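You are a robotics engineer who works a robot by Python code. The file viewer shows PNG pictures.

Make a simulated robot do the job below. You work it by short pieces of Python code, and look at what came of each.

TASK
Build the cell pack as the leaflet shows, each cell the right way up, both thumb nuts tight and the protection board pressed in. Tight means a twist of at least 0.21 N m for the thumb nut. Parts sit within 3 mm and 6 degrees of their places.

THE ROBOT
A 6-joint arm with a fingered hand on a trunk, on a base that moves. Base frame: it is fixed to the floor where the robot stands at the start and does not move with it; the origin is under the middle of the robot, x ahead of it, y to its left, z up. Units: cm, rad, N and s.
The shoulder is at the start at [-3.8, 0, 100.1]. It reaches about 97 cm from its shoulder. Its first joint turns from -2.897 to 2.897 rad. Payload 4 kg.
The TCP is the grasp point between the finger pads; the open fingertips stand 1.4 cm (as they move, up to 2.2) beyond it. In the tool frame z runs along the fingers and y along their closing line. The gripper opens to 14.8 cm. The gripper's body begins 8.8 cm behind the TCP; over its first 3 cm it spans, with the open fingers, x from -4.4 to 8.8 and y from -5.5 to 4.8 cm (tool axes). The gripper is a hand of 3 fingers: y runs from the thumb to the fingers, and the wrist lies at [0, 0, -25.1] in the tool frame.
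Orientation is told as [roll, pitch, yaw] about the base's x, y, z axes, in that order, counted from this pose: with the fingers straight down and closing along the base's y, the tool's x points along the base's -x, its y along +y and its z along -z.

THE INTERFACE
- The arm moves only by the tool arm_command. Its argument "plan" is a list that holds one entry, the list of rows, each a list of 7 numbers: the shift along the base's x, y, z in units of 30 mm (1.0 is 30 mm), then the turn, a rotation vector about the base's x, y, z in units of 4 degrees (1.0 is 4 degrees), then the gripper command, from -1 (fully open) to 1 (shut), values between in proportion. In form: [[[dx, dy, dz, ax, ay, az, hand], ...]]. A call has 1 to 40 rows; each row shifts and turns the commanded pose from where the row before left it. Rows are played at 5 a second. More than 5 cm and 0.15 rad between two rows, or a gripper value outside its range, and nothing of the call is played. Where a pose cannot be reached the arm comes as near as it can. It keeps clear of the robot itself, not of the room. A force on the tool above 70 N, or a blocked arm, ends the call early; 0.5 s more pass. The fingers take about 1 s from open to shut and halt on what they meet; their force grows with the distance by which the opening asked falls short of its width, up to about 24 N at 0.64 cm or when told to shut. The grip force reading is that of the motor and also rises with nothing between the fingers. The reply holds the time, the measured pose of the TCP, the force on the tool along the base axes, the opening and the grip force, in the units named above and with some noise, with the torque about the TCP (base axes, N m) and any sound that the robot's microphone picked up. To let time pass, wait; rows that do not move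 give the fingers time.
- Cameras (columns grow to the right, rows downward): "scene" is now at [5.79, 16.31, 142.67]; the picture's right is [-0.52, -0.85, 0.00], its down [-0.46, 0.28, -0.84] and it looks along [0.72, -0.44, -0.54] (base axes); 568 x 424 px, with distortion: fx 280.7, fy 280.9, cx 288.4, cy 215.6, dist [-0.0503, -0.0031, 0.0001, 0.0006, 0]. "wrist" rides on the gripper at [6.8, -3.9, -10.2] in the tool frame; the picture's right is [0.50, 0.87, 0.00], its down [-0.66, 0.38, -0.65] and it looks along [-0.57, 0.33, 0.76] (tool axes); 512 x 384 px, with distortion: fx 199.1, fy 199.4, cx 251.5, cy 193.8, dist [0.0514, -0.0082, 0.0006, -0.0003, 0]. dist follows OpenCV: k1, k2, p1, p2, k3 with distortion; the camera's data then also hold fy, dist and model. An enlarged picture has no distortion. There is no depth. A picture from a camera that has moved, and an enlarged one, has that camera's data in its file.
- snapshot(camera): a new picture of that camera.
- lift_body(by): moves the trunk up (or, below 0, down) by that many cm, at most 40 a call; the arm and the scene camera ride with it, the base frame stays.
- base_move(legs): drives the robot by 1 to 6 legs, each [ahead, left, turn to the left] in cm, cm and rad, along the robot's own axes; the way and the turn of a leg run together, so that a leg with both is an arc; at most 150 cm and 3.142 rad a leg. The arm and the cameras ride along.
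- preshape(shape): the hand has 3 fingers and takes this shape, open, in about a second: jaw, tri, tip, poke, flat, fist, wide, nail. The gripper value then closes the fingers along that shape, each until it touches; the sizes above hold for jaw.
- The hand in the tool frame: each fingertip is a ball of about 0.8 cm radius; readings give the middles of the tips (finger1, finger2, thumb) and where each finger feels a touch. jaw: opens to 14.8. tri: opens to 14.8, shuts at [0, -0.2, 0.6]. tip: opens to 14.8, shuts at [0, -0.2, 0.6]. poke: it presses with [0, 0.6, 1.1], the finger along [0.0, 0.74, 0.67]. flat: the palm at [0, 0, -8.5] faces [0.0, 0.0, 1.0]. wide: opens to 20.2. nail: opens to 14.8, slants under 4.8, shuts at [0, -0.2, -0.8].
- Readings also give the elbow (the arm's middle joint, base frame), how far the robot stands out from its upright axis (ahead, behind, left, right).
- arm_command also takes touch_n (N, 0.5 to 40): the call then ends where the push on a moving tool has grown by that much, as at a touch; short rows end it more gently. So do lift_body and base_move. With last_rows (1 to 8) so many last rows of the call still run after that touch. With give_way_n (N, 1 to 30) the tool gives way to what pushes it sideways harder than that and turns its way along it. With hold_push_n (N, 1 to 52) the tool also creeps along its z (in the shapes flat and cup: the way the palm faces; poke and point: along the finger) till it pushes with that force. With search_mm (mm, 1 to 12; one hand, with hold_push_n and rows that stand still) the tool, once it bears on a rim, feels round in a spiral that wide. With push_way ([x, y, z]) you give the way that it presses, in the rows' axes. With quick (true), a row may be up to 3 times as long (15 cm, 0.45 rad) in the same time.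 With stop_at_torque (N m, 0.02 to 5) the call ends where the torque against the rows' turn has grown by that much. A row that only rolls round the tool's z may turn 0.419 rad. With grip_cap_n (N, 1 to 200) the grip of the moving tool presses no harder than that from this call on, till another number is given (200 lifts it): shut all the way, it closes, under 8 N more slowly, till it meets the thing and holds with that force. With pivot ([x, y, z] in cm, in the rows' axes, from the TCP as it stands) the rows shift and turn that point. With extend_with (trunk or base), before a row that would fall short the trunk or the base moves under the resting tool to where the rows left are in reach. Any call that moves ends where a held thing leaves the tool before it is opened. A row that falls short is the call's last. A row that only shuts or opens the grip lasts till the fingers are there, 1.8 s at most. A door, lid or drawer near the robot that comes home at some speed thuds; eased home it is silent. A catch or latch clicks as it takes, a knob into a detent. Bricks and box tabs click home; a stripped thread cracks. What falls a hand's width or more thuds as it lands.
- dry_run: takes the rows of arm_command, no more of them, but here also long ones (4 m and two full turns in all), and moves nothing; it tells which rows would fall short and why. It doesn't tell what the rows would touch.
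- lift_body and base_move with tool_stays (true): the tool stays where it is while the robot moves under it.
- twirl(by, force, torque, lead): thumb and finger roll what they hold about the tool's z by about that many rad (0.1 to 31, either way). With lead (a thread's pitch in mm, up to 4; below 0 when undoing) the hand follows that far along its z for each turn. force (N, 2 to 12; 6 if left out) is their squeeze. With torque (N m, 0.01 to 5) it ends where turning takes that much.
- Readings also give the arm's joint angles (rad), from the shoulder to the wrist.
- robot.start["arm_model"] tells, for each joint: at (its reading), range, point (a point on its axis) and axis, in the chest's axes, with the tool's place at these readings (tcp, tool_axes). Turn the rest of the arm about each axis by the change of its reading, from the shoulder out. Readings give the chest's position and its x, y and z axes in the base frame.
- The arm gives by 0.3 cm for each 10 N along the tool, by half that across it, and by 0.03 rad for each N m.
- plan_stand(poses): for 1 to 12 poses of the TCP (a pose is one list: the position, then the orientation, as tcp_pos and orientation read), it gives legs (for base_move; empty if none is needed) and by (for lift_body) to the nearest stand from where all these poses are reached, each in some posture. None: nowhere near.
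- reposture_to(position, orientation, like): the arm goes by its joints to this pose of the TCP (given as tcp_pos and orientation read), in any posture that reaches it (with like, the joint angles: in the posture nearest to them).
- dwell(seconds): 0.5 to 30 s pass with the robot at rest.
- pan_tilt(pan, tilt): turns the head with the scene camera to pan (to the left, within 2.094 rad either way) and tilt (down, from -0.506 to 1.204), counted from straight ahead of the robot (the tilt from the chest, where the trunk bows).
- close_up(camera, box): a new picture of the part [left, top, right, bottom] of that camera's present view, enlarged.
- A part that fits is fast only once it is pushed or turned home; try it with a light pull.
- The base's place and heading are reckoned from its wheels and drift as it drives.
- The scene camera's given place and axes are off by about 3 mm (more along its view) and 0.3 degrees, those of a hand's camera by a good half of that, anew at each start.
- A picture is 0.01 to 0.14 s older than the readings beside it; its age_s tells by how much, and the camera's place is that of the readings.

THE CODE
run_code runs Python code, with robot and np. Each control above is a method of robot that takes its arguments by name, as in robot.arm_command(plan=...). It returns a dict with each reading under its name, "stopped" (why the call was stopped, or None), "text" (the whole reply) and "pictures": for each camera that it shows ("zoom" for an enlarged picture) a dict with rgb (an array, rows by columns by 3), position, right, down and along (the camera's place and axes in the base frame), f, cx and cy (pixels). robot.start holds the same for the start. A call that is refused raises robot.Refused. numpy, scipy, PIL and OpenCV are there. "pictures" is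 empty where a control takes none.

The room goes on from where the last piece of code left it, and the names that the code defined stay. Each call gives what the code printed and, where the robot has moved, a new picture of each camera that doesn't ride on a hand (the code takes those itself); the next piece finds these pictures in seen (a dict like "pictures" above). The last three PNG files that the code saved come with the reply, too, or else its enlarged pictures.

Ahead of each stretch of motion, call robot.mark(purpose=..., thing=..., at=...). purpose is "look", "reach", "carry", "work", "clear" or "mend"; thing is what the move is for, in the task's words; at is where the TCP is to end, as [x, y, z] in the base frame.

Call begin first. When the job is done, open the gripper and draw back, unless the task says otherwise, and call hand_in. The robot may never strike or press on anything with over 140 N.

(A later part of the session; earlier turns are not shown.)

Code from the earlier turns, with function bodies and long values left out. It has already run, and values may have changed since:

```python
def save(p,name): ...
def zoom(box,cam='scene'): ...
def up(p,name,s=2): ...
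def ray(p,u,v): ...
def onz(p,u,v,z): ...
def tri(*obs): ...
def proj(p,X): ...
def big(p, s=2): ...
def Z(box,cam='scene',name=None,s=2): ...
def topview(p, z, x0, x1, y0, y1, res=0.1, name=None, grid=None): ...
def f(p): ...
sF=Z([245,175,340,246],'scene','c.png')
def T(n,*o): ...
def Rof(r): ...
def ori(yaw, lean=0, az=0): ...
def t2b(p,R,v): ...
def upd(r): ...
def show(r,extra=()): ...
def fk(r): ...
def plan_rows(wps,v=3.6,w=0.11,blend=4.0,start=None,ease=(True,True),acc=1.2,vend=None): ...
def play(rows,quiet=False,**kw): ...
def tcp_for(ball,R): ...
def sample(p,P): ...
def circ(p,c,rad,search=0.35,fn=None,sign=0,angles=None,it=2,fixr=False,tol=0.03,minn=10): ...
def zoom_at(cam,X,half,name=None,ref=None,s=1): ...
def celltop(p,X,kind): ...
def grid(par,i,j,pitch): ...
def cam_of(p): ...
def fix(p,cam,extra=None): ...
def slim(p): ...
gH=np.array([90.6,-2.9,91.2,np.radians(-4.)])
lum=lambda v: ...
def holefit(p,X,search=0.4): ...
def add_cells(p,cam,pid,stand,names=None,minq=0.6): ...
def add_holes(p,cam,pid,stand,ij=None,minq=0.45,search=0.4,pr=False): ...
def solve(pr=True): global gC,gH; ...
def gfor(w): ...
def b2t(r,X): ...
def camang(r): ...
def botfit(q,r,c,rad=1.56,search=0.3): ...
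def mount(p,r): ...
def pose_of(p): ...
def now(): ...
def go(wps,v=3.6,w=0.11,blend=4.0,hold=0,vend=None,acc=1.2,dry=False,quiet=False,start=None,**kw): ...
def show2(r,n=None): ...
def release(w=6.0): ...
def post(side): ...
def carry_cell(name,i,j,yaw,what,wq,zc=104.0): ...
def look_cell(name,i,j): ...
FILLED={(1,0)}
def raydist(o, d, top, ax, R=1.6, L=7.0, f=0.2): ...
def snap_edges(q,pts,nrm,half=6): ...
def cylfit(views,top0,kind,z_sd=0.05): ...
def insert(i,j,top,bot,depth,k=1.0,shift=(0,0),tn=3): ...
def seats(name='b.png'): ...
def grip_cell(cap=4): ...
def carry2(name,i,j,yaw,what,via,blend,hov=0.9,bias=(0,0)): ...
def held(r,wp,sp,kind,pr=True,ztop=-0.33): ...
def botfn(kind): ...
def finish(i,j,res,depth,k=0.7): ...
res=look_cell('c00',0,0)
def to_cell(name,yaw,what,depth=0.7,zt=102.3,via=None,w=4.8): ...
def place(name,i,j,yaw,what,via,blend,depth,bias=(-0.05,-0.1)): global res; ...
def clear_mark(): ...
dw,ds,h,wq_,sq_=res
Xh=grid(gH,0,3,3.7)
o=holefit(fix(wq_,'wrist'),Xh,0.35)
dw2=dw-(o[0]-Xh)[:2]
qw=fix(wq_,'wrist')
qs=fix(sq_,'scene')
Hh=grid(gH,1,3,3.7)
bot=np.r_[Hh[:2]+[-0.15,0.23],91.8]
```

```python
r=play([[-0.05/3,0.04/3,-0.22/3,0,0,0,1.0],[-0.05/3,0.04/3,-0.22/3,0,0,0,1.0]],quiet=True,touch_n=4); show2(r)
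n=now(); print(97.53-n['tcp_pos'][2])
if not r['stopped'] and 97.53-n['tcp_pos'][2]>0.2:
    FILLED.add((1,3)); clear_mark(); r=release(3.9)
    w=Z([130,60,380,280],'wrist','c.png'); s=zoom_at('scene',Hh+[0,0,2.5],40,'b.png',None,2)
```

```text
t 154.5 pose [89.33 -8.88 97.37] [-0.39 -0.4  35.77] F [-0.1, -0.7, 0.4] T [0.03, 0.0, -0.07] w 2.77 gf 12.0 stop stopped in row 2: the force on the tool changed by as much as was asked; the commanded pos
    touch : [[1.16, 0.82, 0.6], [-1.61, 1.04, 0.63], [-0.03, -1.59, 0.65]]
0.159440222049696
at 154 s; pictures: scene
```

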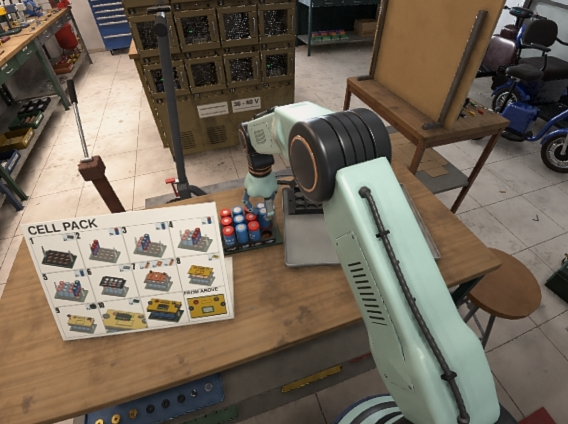

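```python
print(r['fingertips'],r.get('touch'))
w=Z([190,80,330,230],'wrist','c.png'); s=zoom_at('scene',Hh+[0,1,3],24,'b.png',None,2)
n=pose_of(w); q=fix(w,'wrist'); t=celltop(q,t2b(n['tcp_pos'],Rof(n),np.array([-0.25,0,0.0])),'B'); print(t[:3],b2t(n,t[0]))
qs=fix(s,'scene'); ts=celltop(qs,t[0],'B'); print(ts[:3]); print(tri((q,*proj(q,t[0])[0]),(qs,*proj(qs,ts[0])[0])),Hh)
for f in r['fingertips']: print(t2b(n['tcp_pos'],Rof(n),np.array(f)))
print(grid(gH,1,2,3.7),post(-1))
```

```text
[[1.71, 0.97, 0.61], [-2.01, 1.04, 0.45], [-0.05, -2.11, 0.55]] [[1.16, 0.82, 0.6], [-1.61, 1.04, 0.63], [-0.03, -1.59, 0.65]]
(array([89.51, -8.79, 97.37]), np.float64(1.0094248544779731), np.float64(1.0)) [-0.19 -0.03 -0.  ]
(array([89.5 , -8.8 , 97.37]), np.float64(0.9910453353363066), np.float64(0.8333333333333334))
(array([89.5 , -8.8 , 97.37]), [0.007083413355146871, 0.007083413355134007]) [89.43 -8.68 90.92]
[87.38 -9.09 96.74]
[90.36 -6.86 96.93]
[ 90.61 -10.56  96.84]
[89.78 -4.99 90.92] [ 89.14 -11.86]
at 154 s; pictures: c.png, b.png
```

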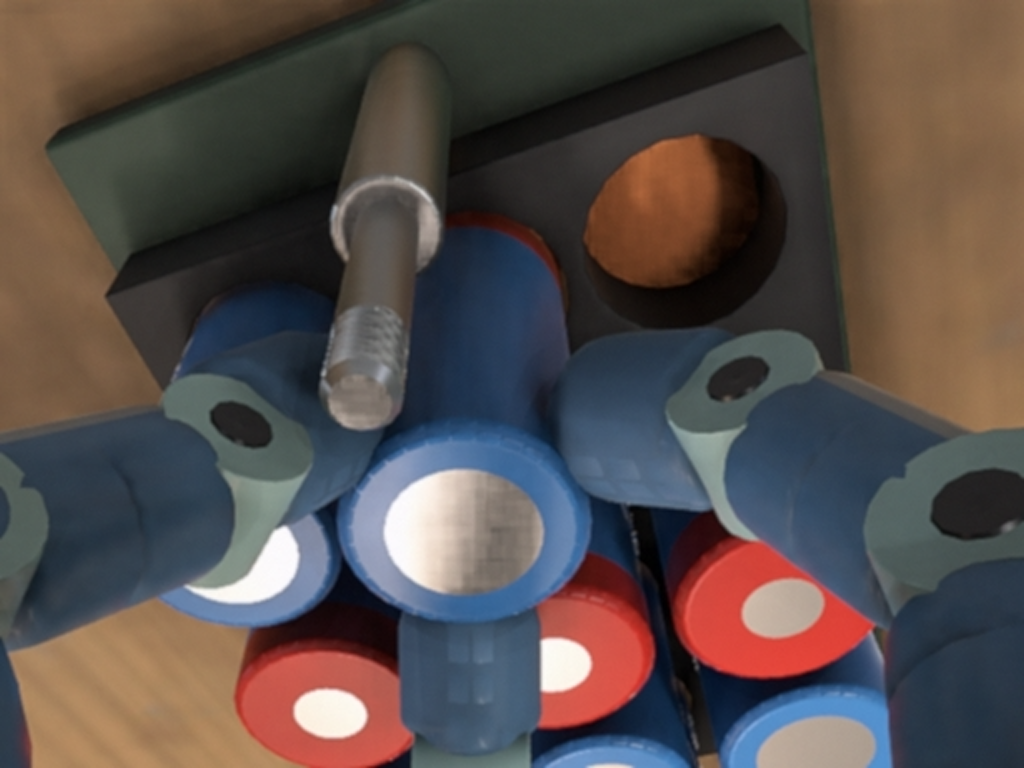

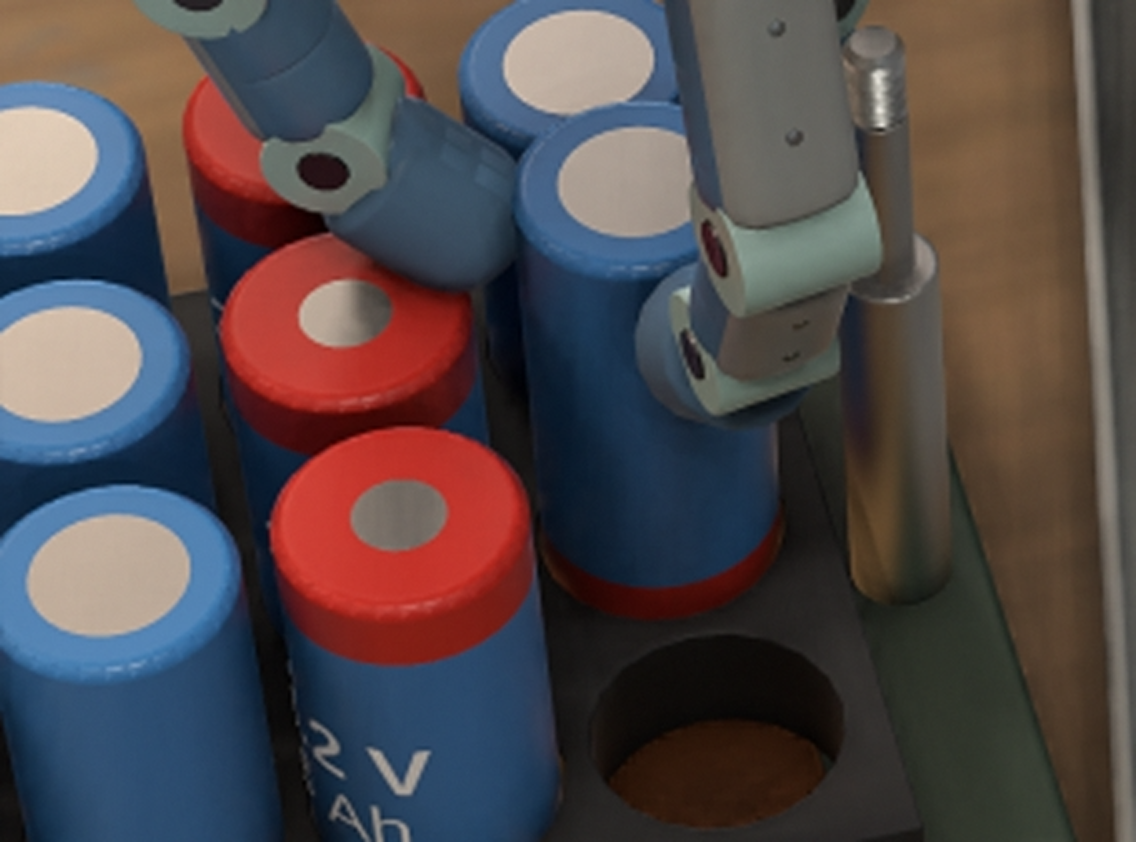

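```python
FILLED.add((1,3)); clear_mark(); r=release(3.9); print(r['ft_force'])
w=Z([190,80,330,230],'wrist','c.png')
X=np.r_[Hh[:2],96.13]; o=celltop(fix(w,'wrist'),X,'B'); print(o[0]-X,o[1],o[2])
if abs(o[1]-1.0)<0.04 and np.linalg.norm((o[0]-X)[:2])<0.25:
    wq=to_cell('c23',10,'last cell, minus up, for the fourth column',w=4.7,zt=104.0,depth=0.62,via=[[87.5,-16,103.2]]); save(wq,'a.png')
    s=seats('b.png')
```

```text
open 3.97 [[2.25, 1.24, 0.64], [-2.33, 1.29, 0.37], [0.04, -2.65, 0.49]] [None, [-2.34, 1.75, 1.05], None] []
[-0.2, -1.6, 1.2]
[-0.04  0.08  0.  ] 1.0059612621591485 1.0
t 158.9 pose [ 82.57 -33.55  95.13] [ 0.15  0.38 10.37] F [-0.8, -0.4, 0.2] T [0.01, -0.01, 0.01] w 4.47 gf 0.0 stop 
cell top in tool [ 0.18 -0.24 -0.23] vs grid [-0.01  0.01  0.  ] 1.0 [[2.73, 1.56, 0.58], [-2.71, 1.48, 0.59], [-0.02, -3.17, 0.62]] None
(0, 0) (array([ 0.05, -0.04]), np.float64(1.0)); (0, 1) (array([ 0.03, -0.07]), np.float64(1.0)); (0, 2) (array([0.11, 0.01]), np.float64(1.0)); (1, 0) (array([0.14, 0.05]), np.float64(1.0)); (1, 1) (array([ 0.06, -0.  ]), np.float64(1.0)); (1, 2) (array([ 0.1 , -0.04]), np.float64(1.0)); (1, 3) (array([ 0.08, -0.01]), np.float64(1.0)); (2, 0) (array([0.12, 0.01]), np.float64(1.0)); (2, 1) (array([0.14, 0.02]), np.float64(1.0)); (2, 2) (array([ 0.13, -0.01]), np.float64(1.0)); (2, 3) (array([0.1 , 0.03]), np.float64(1.0));
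at 159 s; pictures: scene, c.png, a.png, b.png
```

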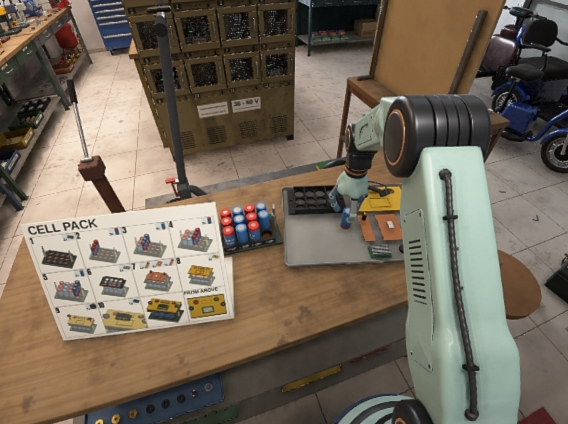

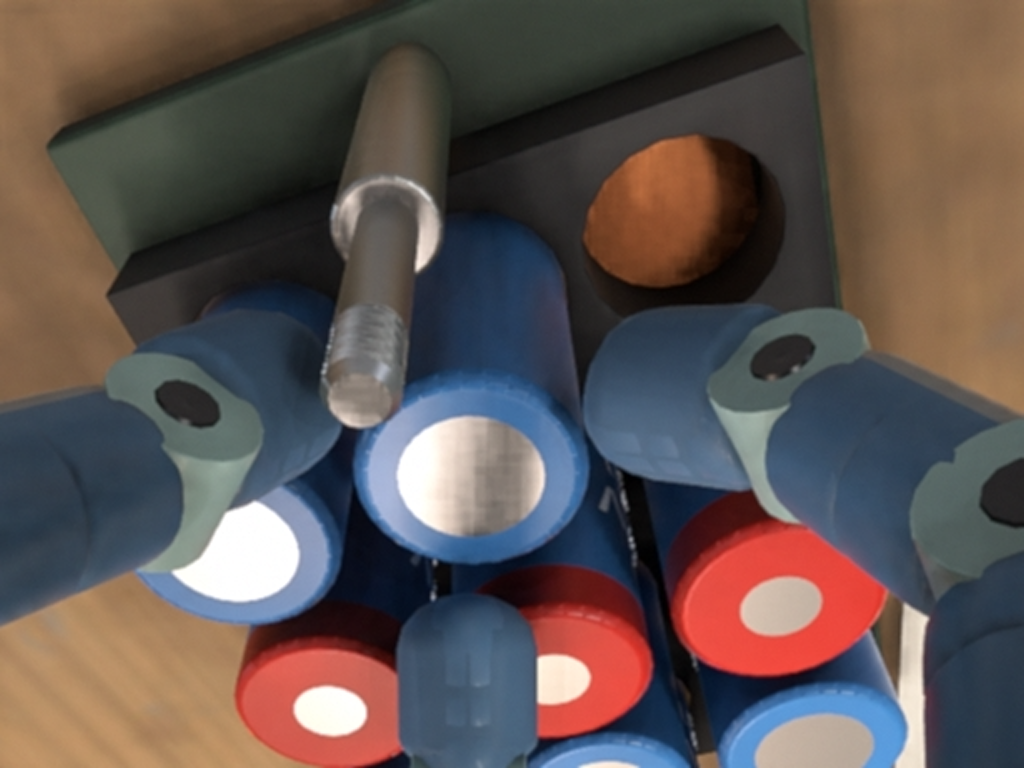

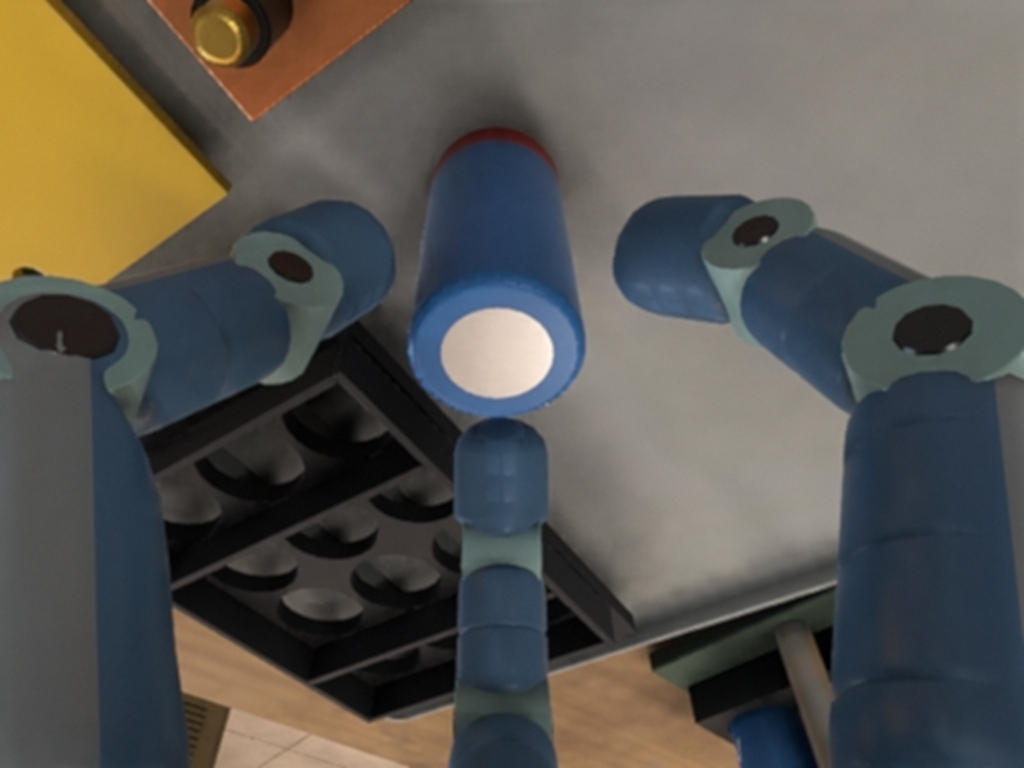

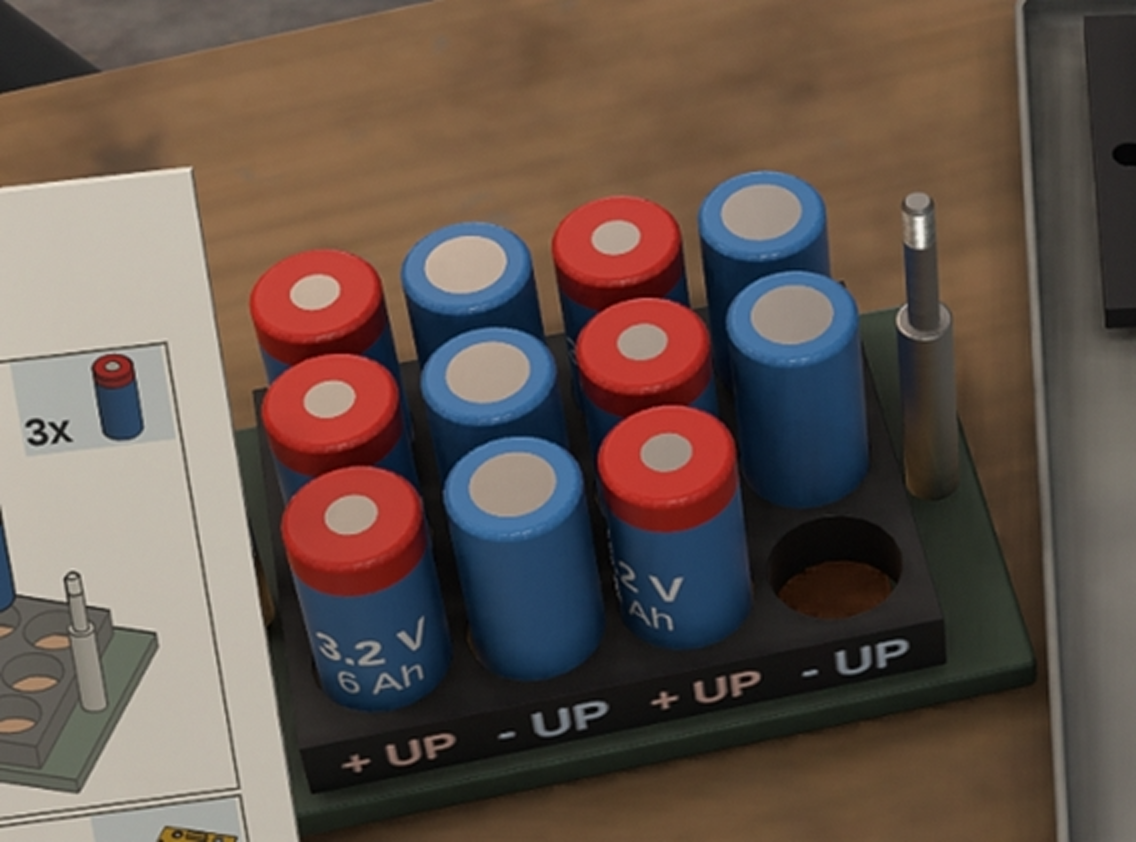

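```python
ok=place('c23',0,3,10,'cell, minus up, fourth column front',[102.5,(83.8,-13.0,103.0),(85.3,-8.8,102.5)],[2.5,2.0,1.5],0.9,bias=(-0.1,-0.1))
print(ok)
if ok:
    clear_mark(); r=release(4.0)
    X=np.r_[grid(gH,0,3,3.7)[:2],96.13]; w=Z([190,80,330,230],'wrist','c.png'); o=celltop(fix(w,'wrist'),X,'B'); print(o[0]-X,o[1],o[2])
```

```text
grip 160.4 2.72 3.6 [[2.13, 1.27, 0.66], [-1.74, 1.15, 0.62], [-0.11, -2.08, 0.61]] [[1.61, 0.9, 0.62], [-1.14, 0.68, 0.56], [0.04, -1.49, 0.65]]
top in tool after closing [ 0.24  0.08 -0.24]
t 163.5 pose [85.71 -8.26 98.68] [ 0.02 -0.26  9.72] F [-1.1, 0.5, -1.8] T [0.01, 0.0, -0.02] w 2.63 gf 12.3 stop 
    touch : [[1.59, 0.87, 0.47], [-1.17, 0.71, 0.55], [0.17, -1.54, 0.62]]
[[2.03, 1.1, 0.56], [-1.73, 0.88, 0.44], [-0.09, -1.97, 0.73]]
wrist: top [85.47 -8.29 98.92] r 1.027 tool [ 0.24  0.02 -0.24] bot [85.7  -8.2  91.92] q 0.98 tool [0.03 0.07 6.76]
scene: bot (array([85.76, -8.42, 91.92]), np.float64(1.0))
pocket shifts [0. 0.] [0. 0.] | end minus pocket: wrist [-0.08  0.11] scene [-0.09 -0.07] height 1.0
t 165.2 pose [85.93 -8.48 96.71] [-0.36  0.89  9.82] F [0.6, 1.2, -2.3] T [0.03, 0.0, 0.0] w 2.62 gf 11.0 stop 
    touch : [[1.62, 0.87, 0.51], [-1.26, 0.74, 0.55], [0.12, -1.47, 0.61]]
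tilt 1.7 end depth 0.97 lateral [ 0.   -0.22]
True
open 3.9 [[2.36, 1.39, 0.63], [-2.23, 1.32, 0.41], [0.05, -2.78, 0.61]] [None, [-3.31, 1.93, 0.48], None] []
[-0.1  -0.16  0.  ] 1.0073879787010325 1.0
at 166 s; pictures: scene, b.png, a.png, c.png
```

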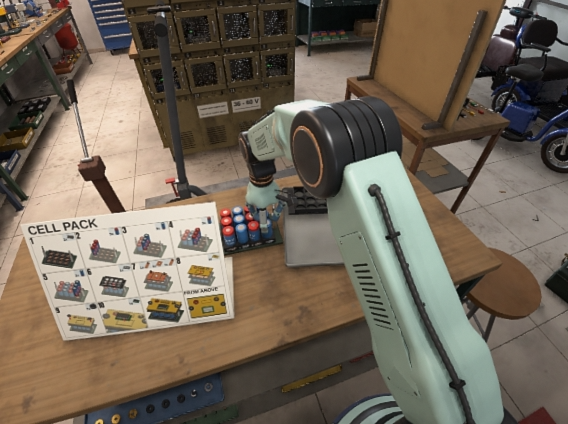

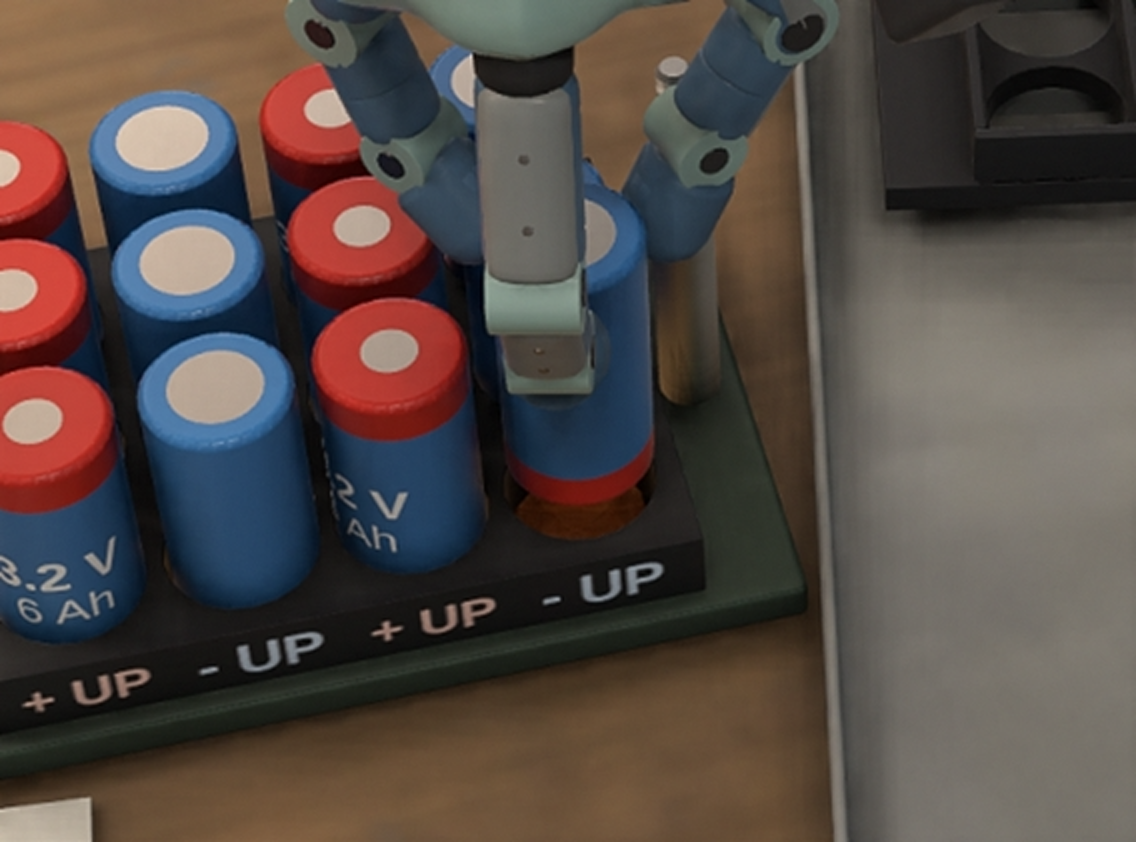

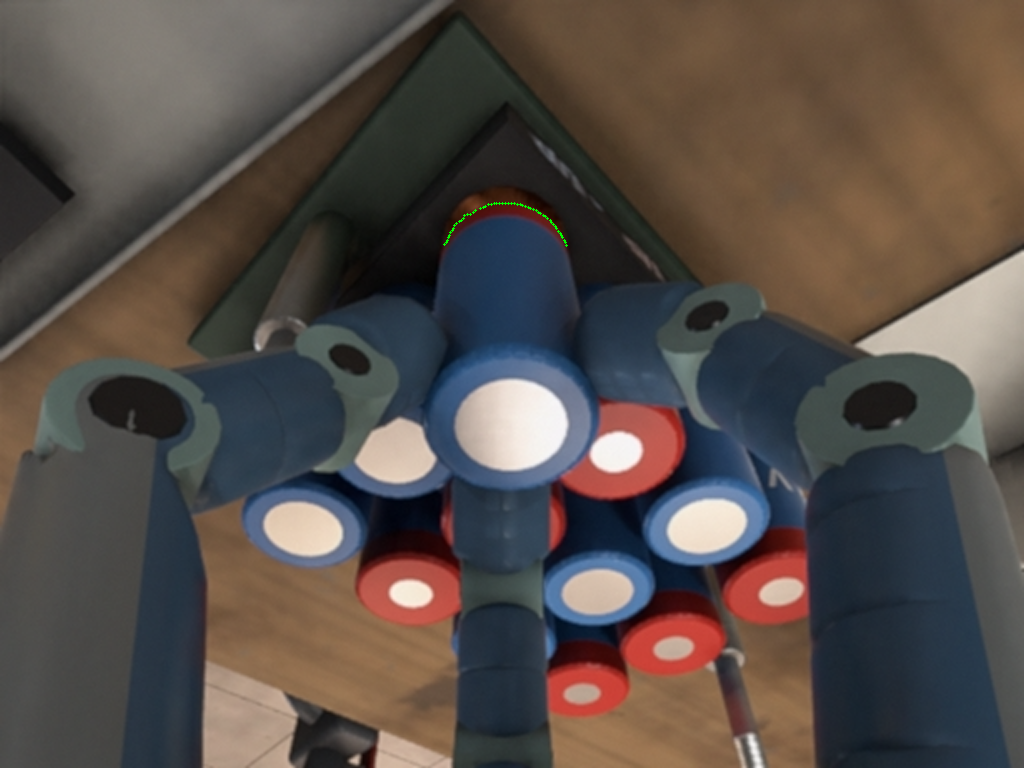

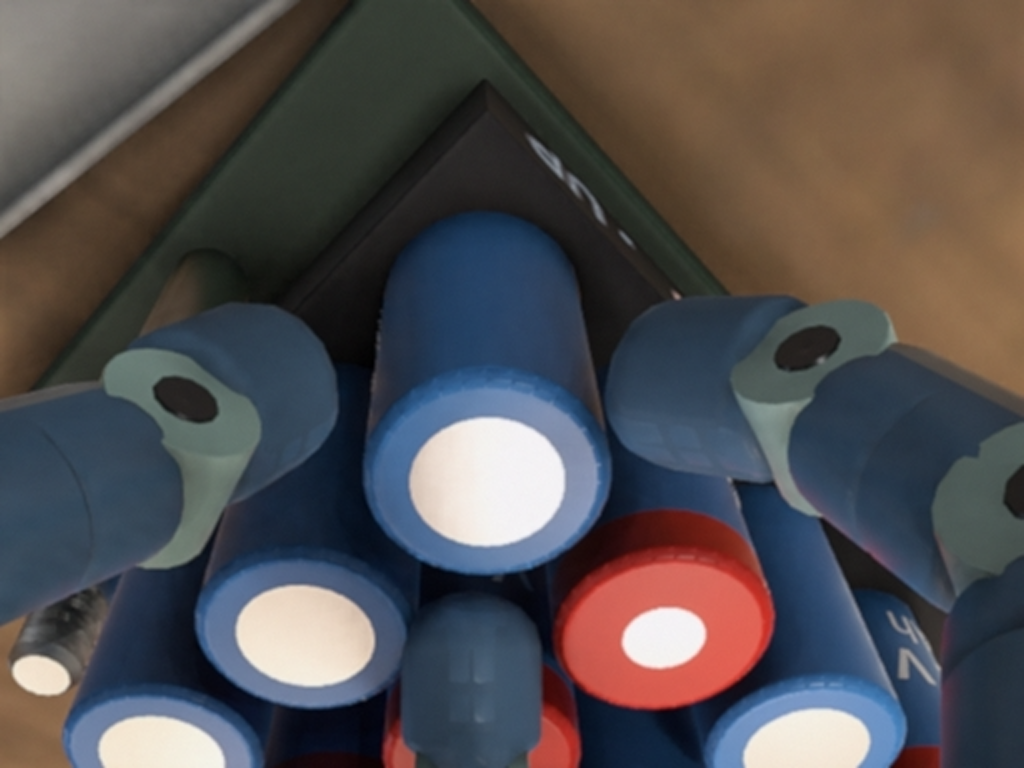

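```python
n=now(); p=n['tcp_pos']
robot.mark(purpose='reach',thing='top frame',at=[95.8,-26.8,91.9])
rows=plan_rows([([p[0],p[1],103.8],Rof(n)),([92.5,-22,103.0],ori(-14)),([95.7,-26.8,96.0],ori(-17.2))],blend=[2,3],vend=0.4,start=n)
for k in range(len(rows)):
    if k>=4: rows[k][6]=-1.0
print(robot.dry_run(plan=[rows])['text'][:200])
r=play(rows,quiet=True); show2(r); print(r['fingertips'])
wF=Z([0,0,512,384],'wrist',None)
wF1=Z([100,40,400,280],'wrist','a.png')
sF1=zoom_at('scene',[95,-29,92],50,'b.png',None,2)
s=seats('c.png')
```

```text
every row is in reach
fingertips at the last pose, as now bent (base frame): [[93.8, -24.7, 95.3], [98.2, -26.2, 95.4], [94.8, -29.4, 95.3]]
t 169.0 pose [ 95.7  -26.7   95.88] [  0.45   0.36 -17.09] F [-1.2, 0.9, -0.1] T [0.01, 0.0, 0.0] w 14.8 gf 0.2 stop 
[[7.09, 4.18, 0.6], [-7.08, 4.08, 0.63], [-0.05, -8.2, 0.63]]
(0, 0) (array([ 0.05, -0.05]), np.float64(1.0)); (0, 1) (array([ 0.03, -0.08]), np.float64(1.0)); (0, 2) (array([ 0.11, -0.  ]), np.float64(1.0)); (0, 3) (array([ 0.02, -0.07]), np.float64(1.0)); (1, 0) (array([0.14, 0.04]), np.float64(1.0)); (1, 1) (array([ 0.06, -0.01]), np.float64(1.0)); (1, 2) (array([ 0.15, -0.  ]), np.float64(1.0)); (1, 3) (array([ 0.08, -0.02]), np.float64(1.0)); (2, 0) (array([0.12, 0.  ]), np.float64(1.0)); (2, 1) (array([0.14, 0.01]), np.float64(1.0)); (2, 2) (array([ 0.13, -0.02]), np.float64(1.0)); (2, 3) (array([0.1 , 0.02]), np.float64(1.0));
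at 169 s; pictures: scene, a.png, b.png, c.png
```

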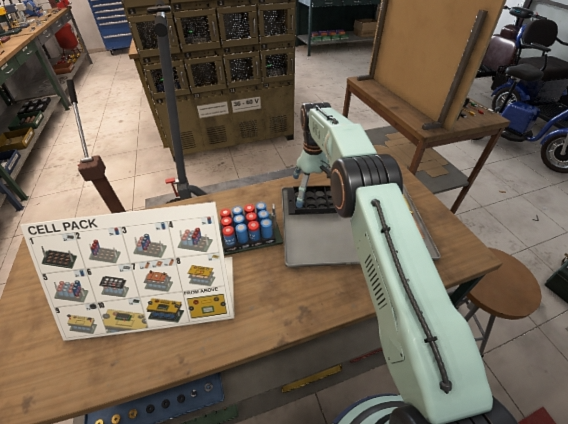

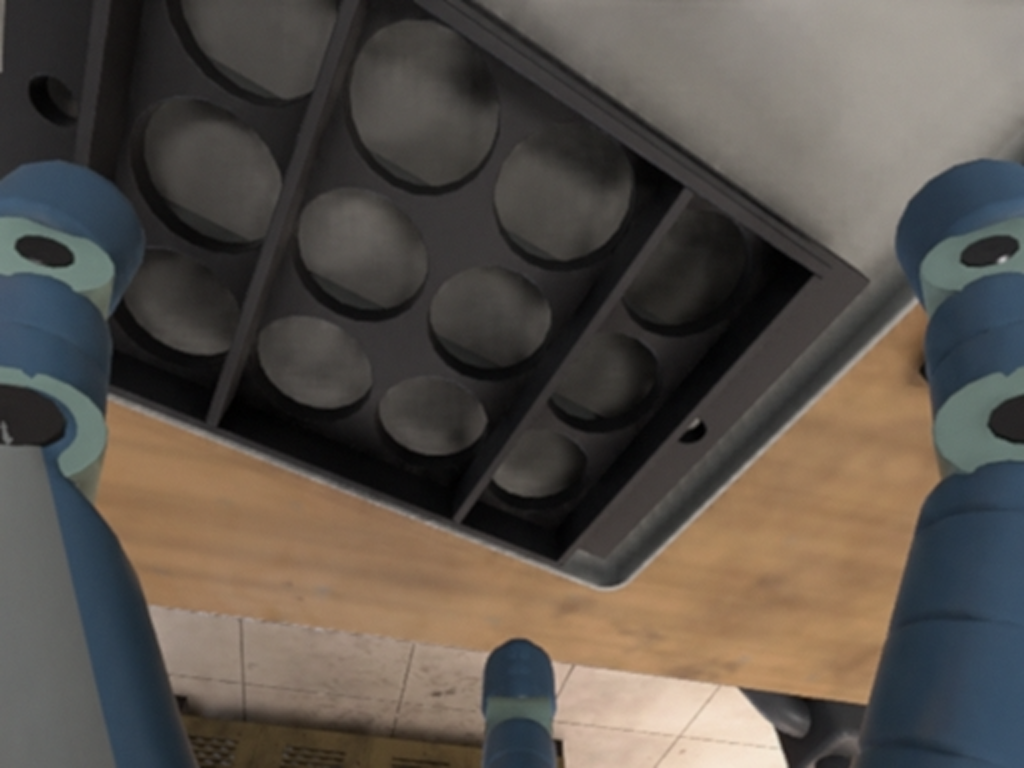

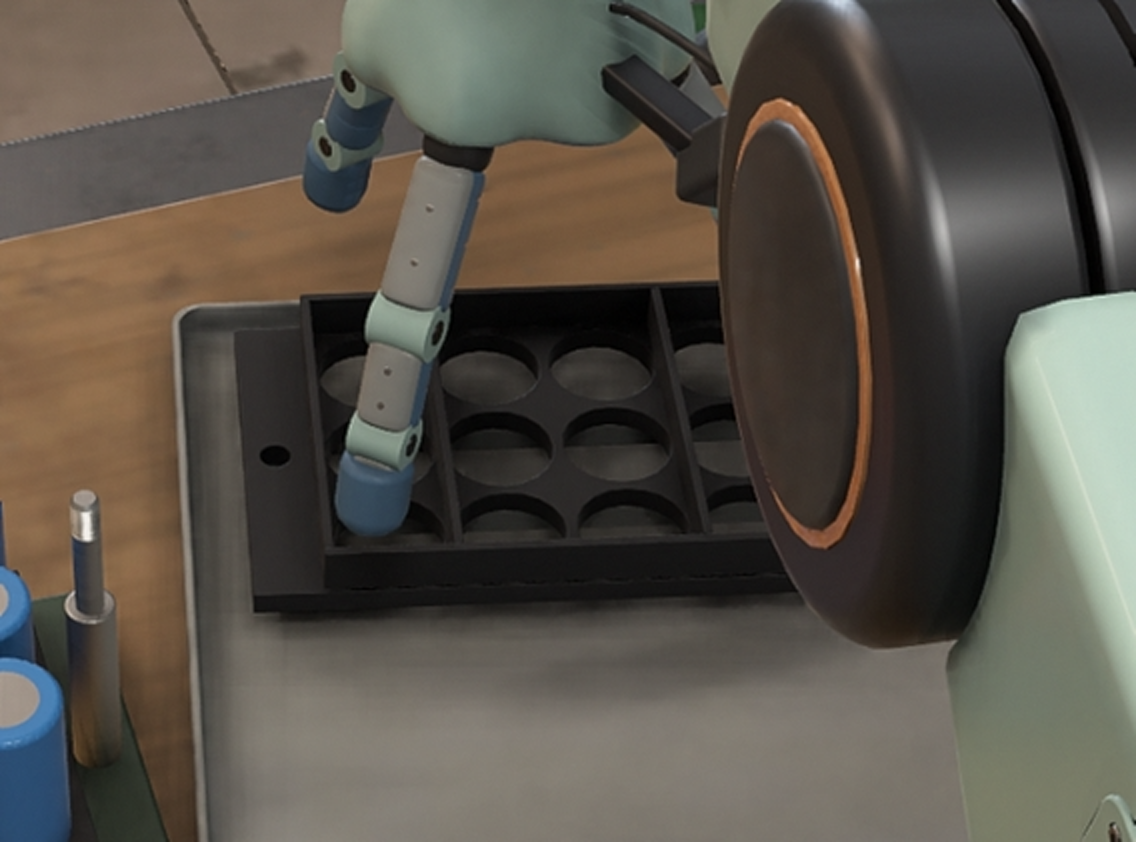

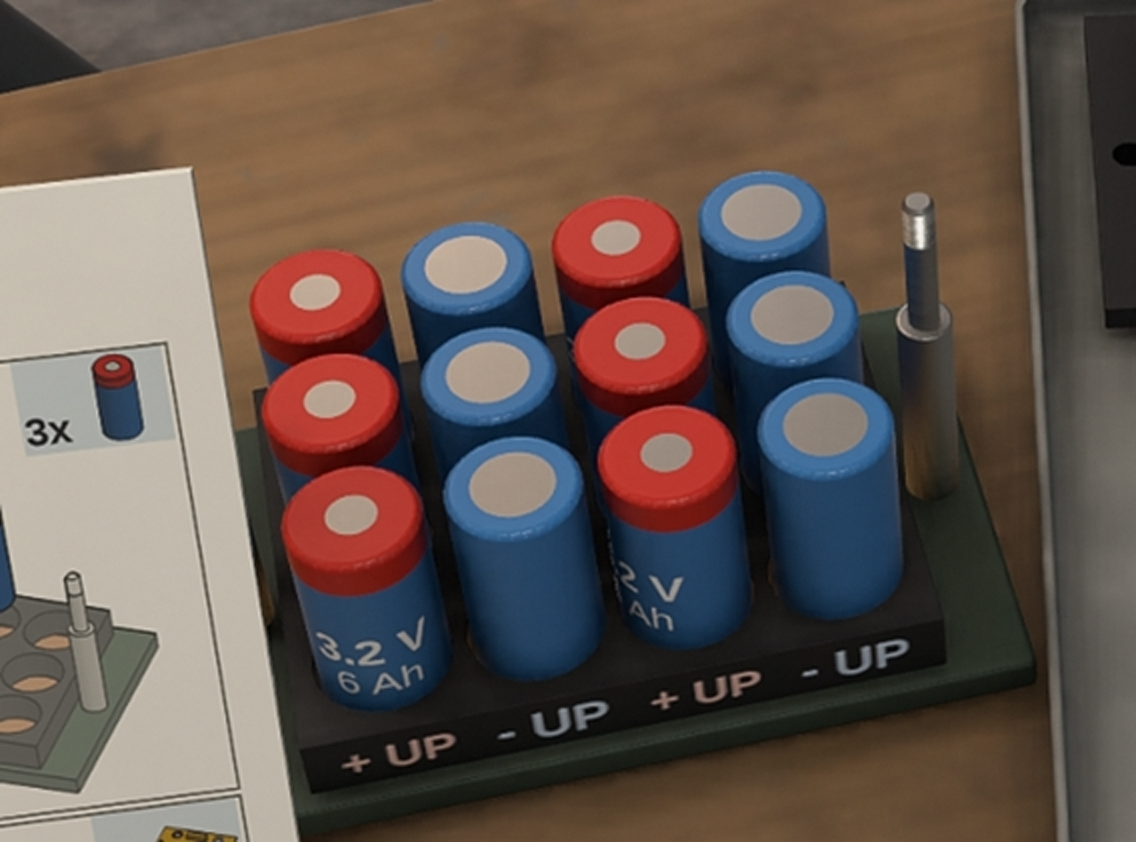

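```python
def bright(p,name,g=0.5):
    save({'rgb':(255*(np.asarray(p['rgb'])/255.)**g)},name)
qw=fix(wF1,'wrist');qs=fix(sF1,'scene')
for nme,a,b in (('holeL',(693,432),(275,455)),('plateFL',(868,281),(253,597)),('wallBL',(561,566),(301,295)),('ribR_back',(212,426),(657,289)),('wallFL',(832,266),(323,556)),('ribL_front',(688,191),(452,545)),('plateBL',(604,558),(234,331))):
    print(nme,tri((qw,*a),(qs,*b)))
print('holeR',tri((qw,53,101),(fix(sF,'scene'),782,333)))
im=topview(fix(wF,'wrist'),90.2,86,104,-41,-16,0.025,None,1); bright({'rgb':im},'a.png')
im=topview(fix(wF,'wrist'),91.8,86,104,-41,-16,0.025,None,1); bright({'rgb':im},'b.png')
bright(sF1,'c.png')
```

```text
holeL (array([ 98.06, -20.65,  90.05]), [0.021843950481612296, 0.02184395048162625])
plateFL (array([ 92.71, -17.97,  89.83]), [0.010158431880537224, 0.010158431880570133])
wallBL (array([103.24, -23.48,  91.51]), [0.03358747199914448, 0.03358747199914939])
ribR_back (array([ 99.9 , -34.37,  91.32]), [0.06463838421323069, 0.06463838421325559])
wallFL (array([ 92.15, -19.98,  91.35]), [0.015530002334438091, 0.015530002334402887])
ribL_front (array([ 91.41, -23.82,  91.17]), [0.04837369098478317, 0.048373690984769485])
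plateBL (array([104.13, -21.51,  89.9 ]), [0.003780286727704163, 0.003780286727685341])
holeR (array([ 92.91, -37.43,  89.99]), [0.08280967660936622, 0.08280967660936325])
at 169 s; pictures: a.png, b.png, c.png
```

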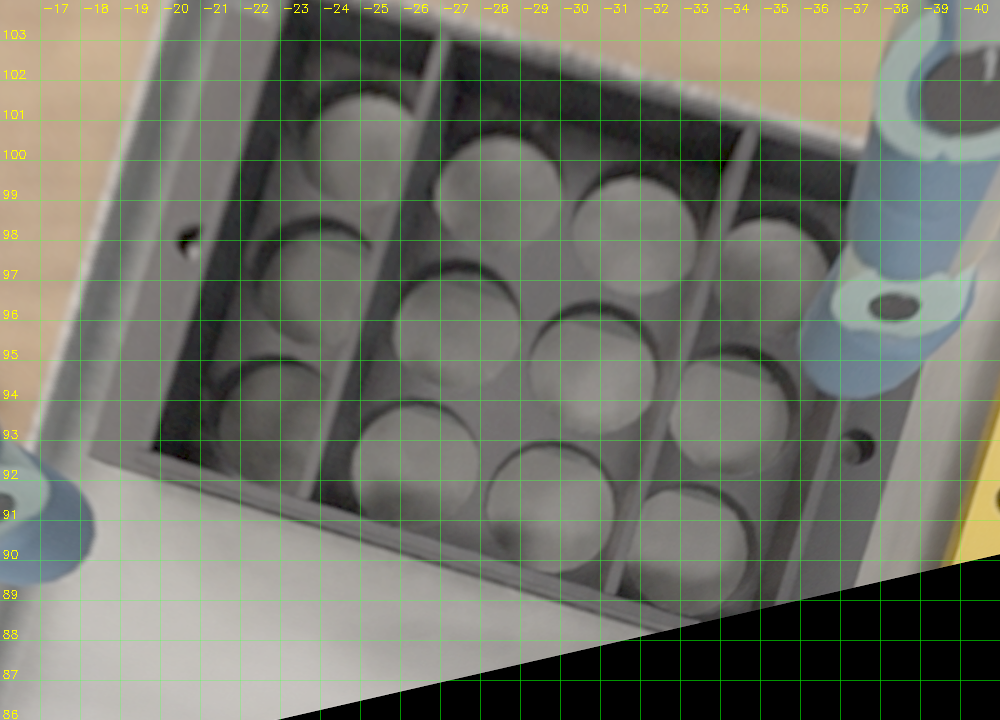

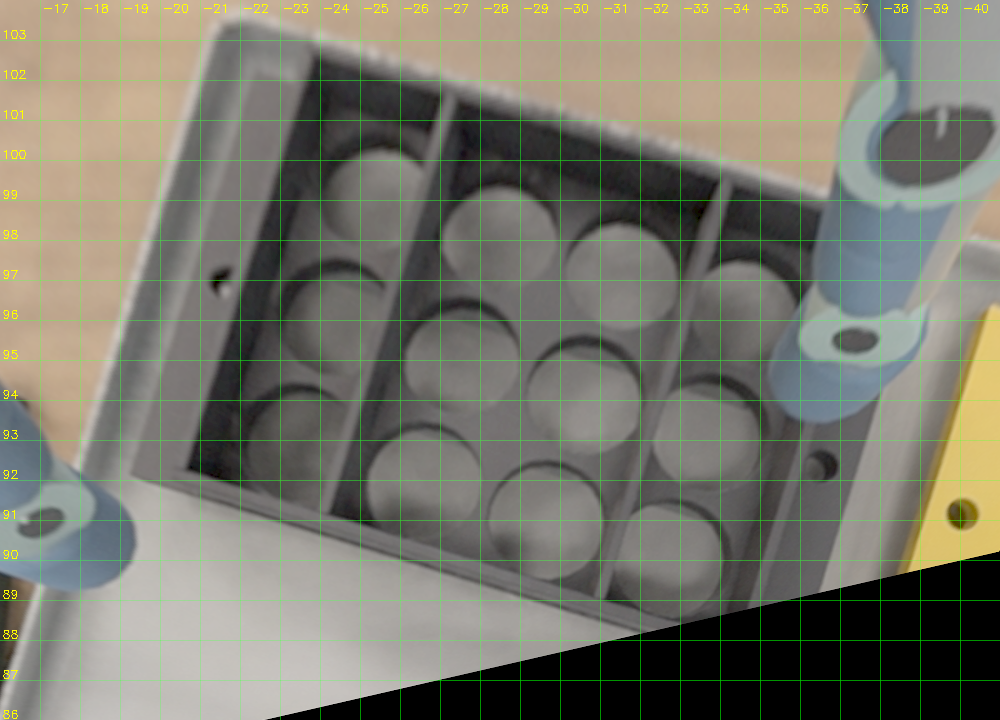

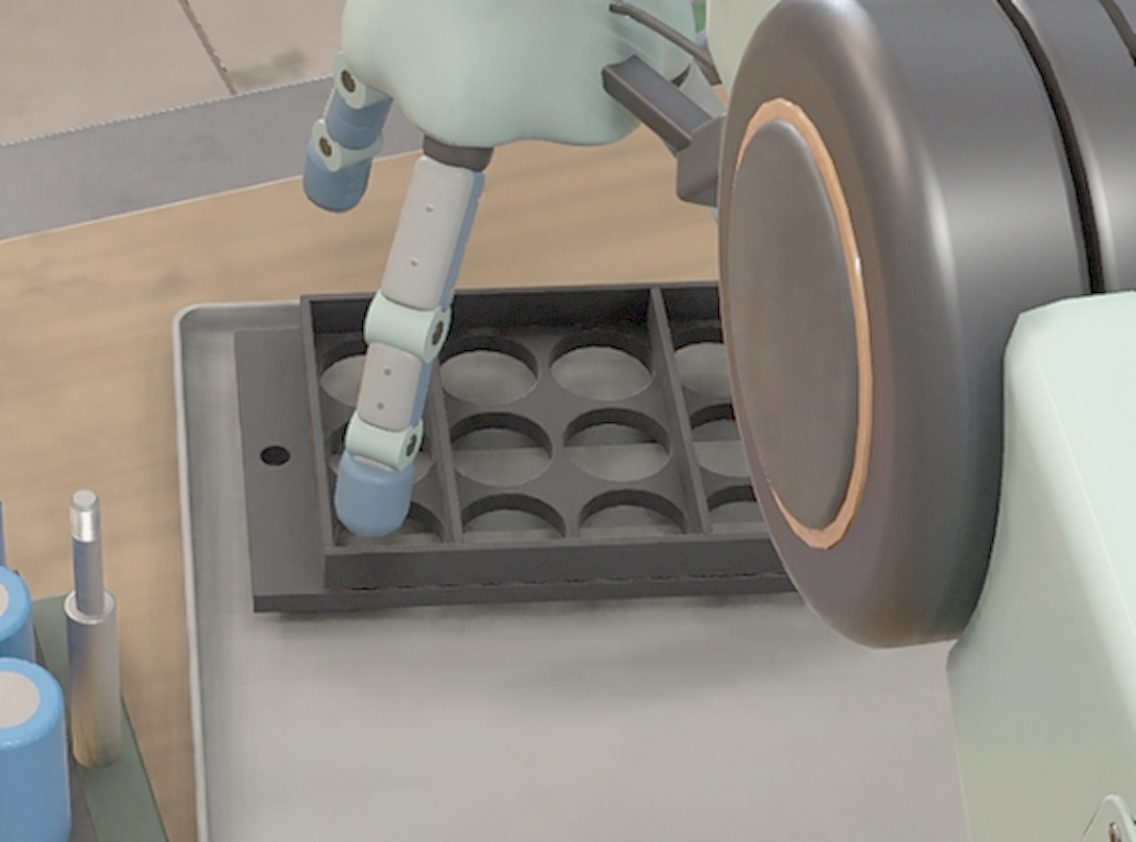

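```python
fa=np.radians(-17.1); Fc=np.array([95.48,-29.1,89.95])
def uv(c,a,u,v,z=0): return np.array(c)+np.array([u*np.cos(a)-v*np.sin(a),u*np.sin(a)+v*np.cos(a),z])
tg=uv(Fc,fa,0,2.5,1.4); print(tg)
rows=go([(tg+[0,0,2.2],ori(-17.1)),(tg,ori(-17.1))],v=0.6,acc=0.5,blend=0.8,dry=True)
r=go([(tg+[0,0,2.2],ori(-17.1)),(tg,ori(-17.1))],v=0.6,acc=0.5,blend=0.8,touch_n=3)
print(r['fingertips'])
w=Z([0,0,512,384],'wrist',None); bright(w,'a.png',0.7)
s=zoom_at('scene',[95,-25,92],40,None,None,2); bright(s,'b.png',0.7)
```

```text
[ 96.22 -26.71  91.35]
9 every row is in reach
fingertips at the last pose, as now bent (base frame): [[90.6, -20.7, 90.7], [104.2, -24.9, 90.8], [93.8, -34.6, 90.8]]
t 171.3 pose [ 96.07 -26.68  91.37] [ -0.13  -0.15 -17.02] F [-0.8, 0.4, -0.4] T [0.01, 0.0, -0.01] w 14.8 gf 0.1 stop 
[[7.09, 4.18, 0.6], [-7.08, 4.08, 0.63], [-0.05, -8.2, 0.63]]
at 171 s; pictures: scene, a.png, b.png
```

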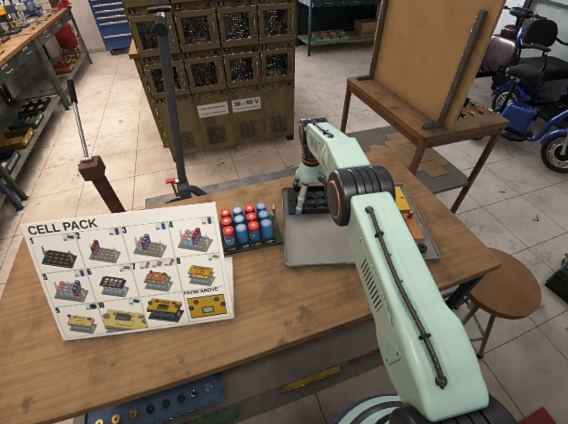

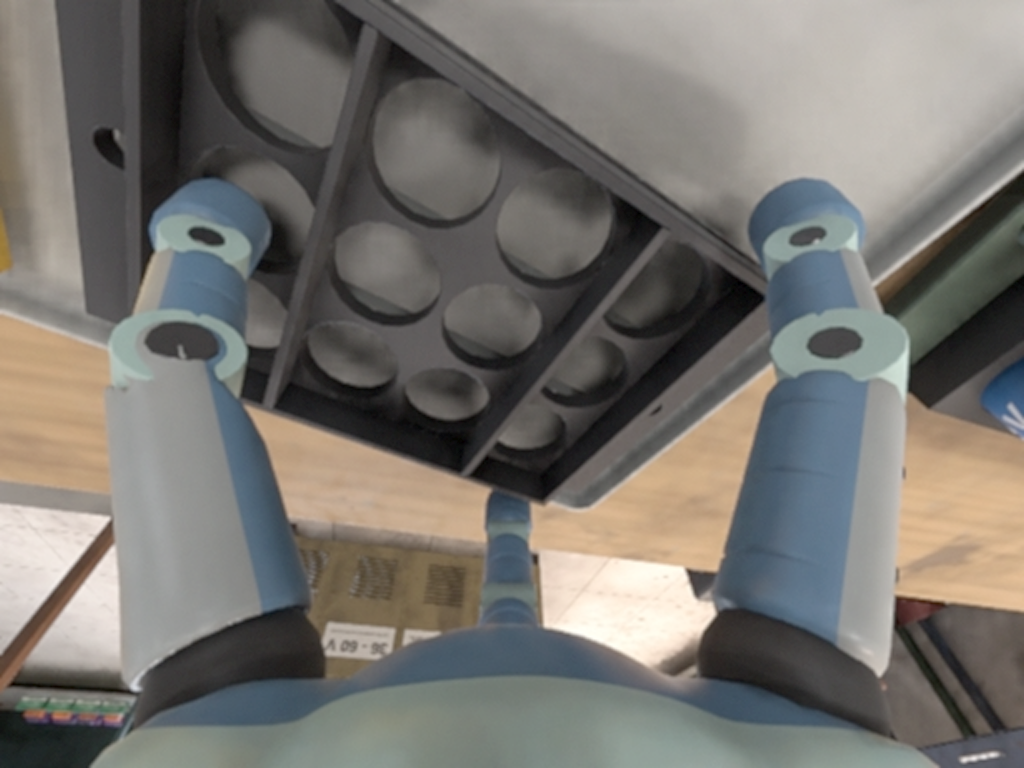

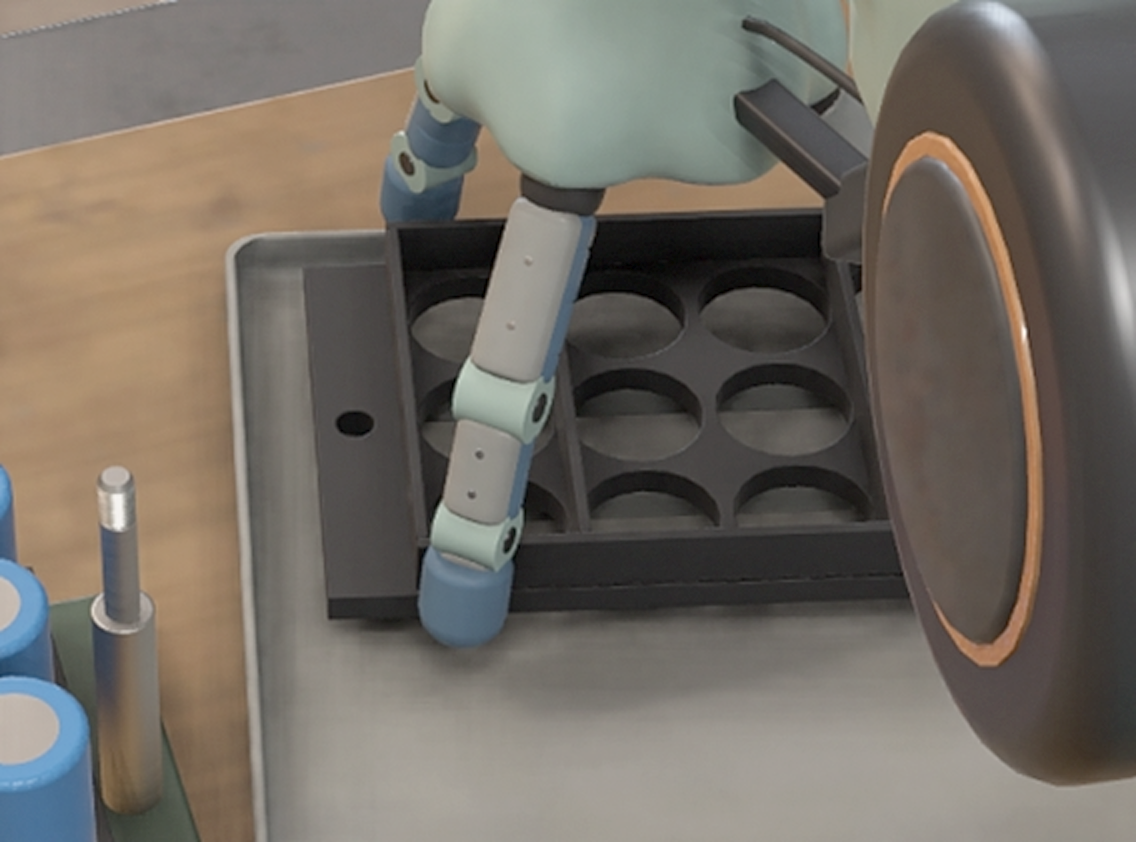

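```python
r=play([[0,0,0,0,0,0,1.0]],grip_cap_n=5,quiet=True); show2(r); print(r['fingertips'])
wG=Z([0,0,512,384],'wrist',None); bright(wG,'a.png',0.7)
s=zoom_at('scene',[95,-25,92],40,None,None,2); bright(s,'b.png',0.7)
```

```text
t 172.8 pose [ 96.08 -26.67  91.38] [ -0.11  -0.17 -17.03] F [0.23, -0.23, -0.27] T [-0.01, -0.02, 0.02] w 13.66 gf 4.8 stop 
    touch : [[5.94, 3.76, 0.2], [-5.75, 3.71, 0.26], [0.01, -6.45, 0.58]]
[[6.75, 3.86, 0.73], [-6.57, 3.72, 0.59], [0.01, -7.1, 0.61]]
at 173 s; pictures: scene, a.png, b.png
```

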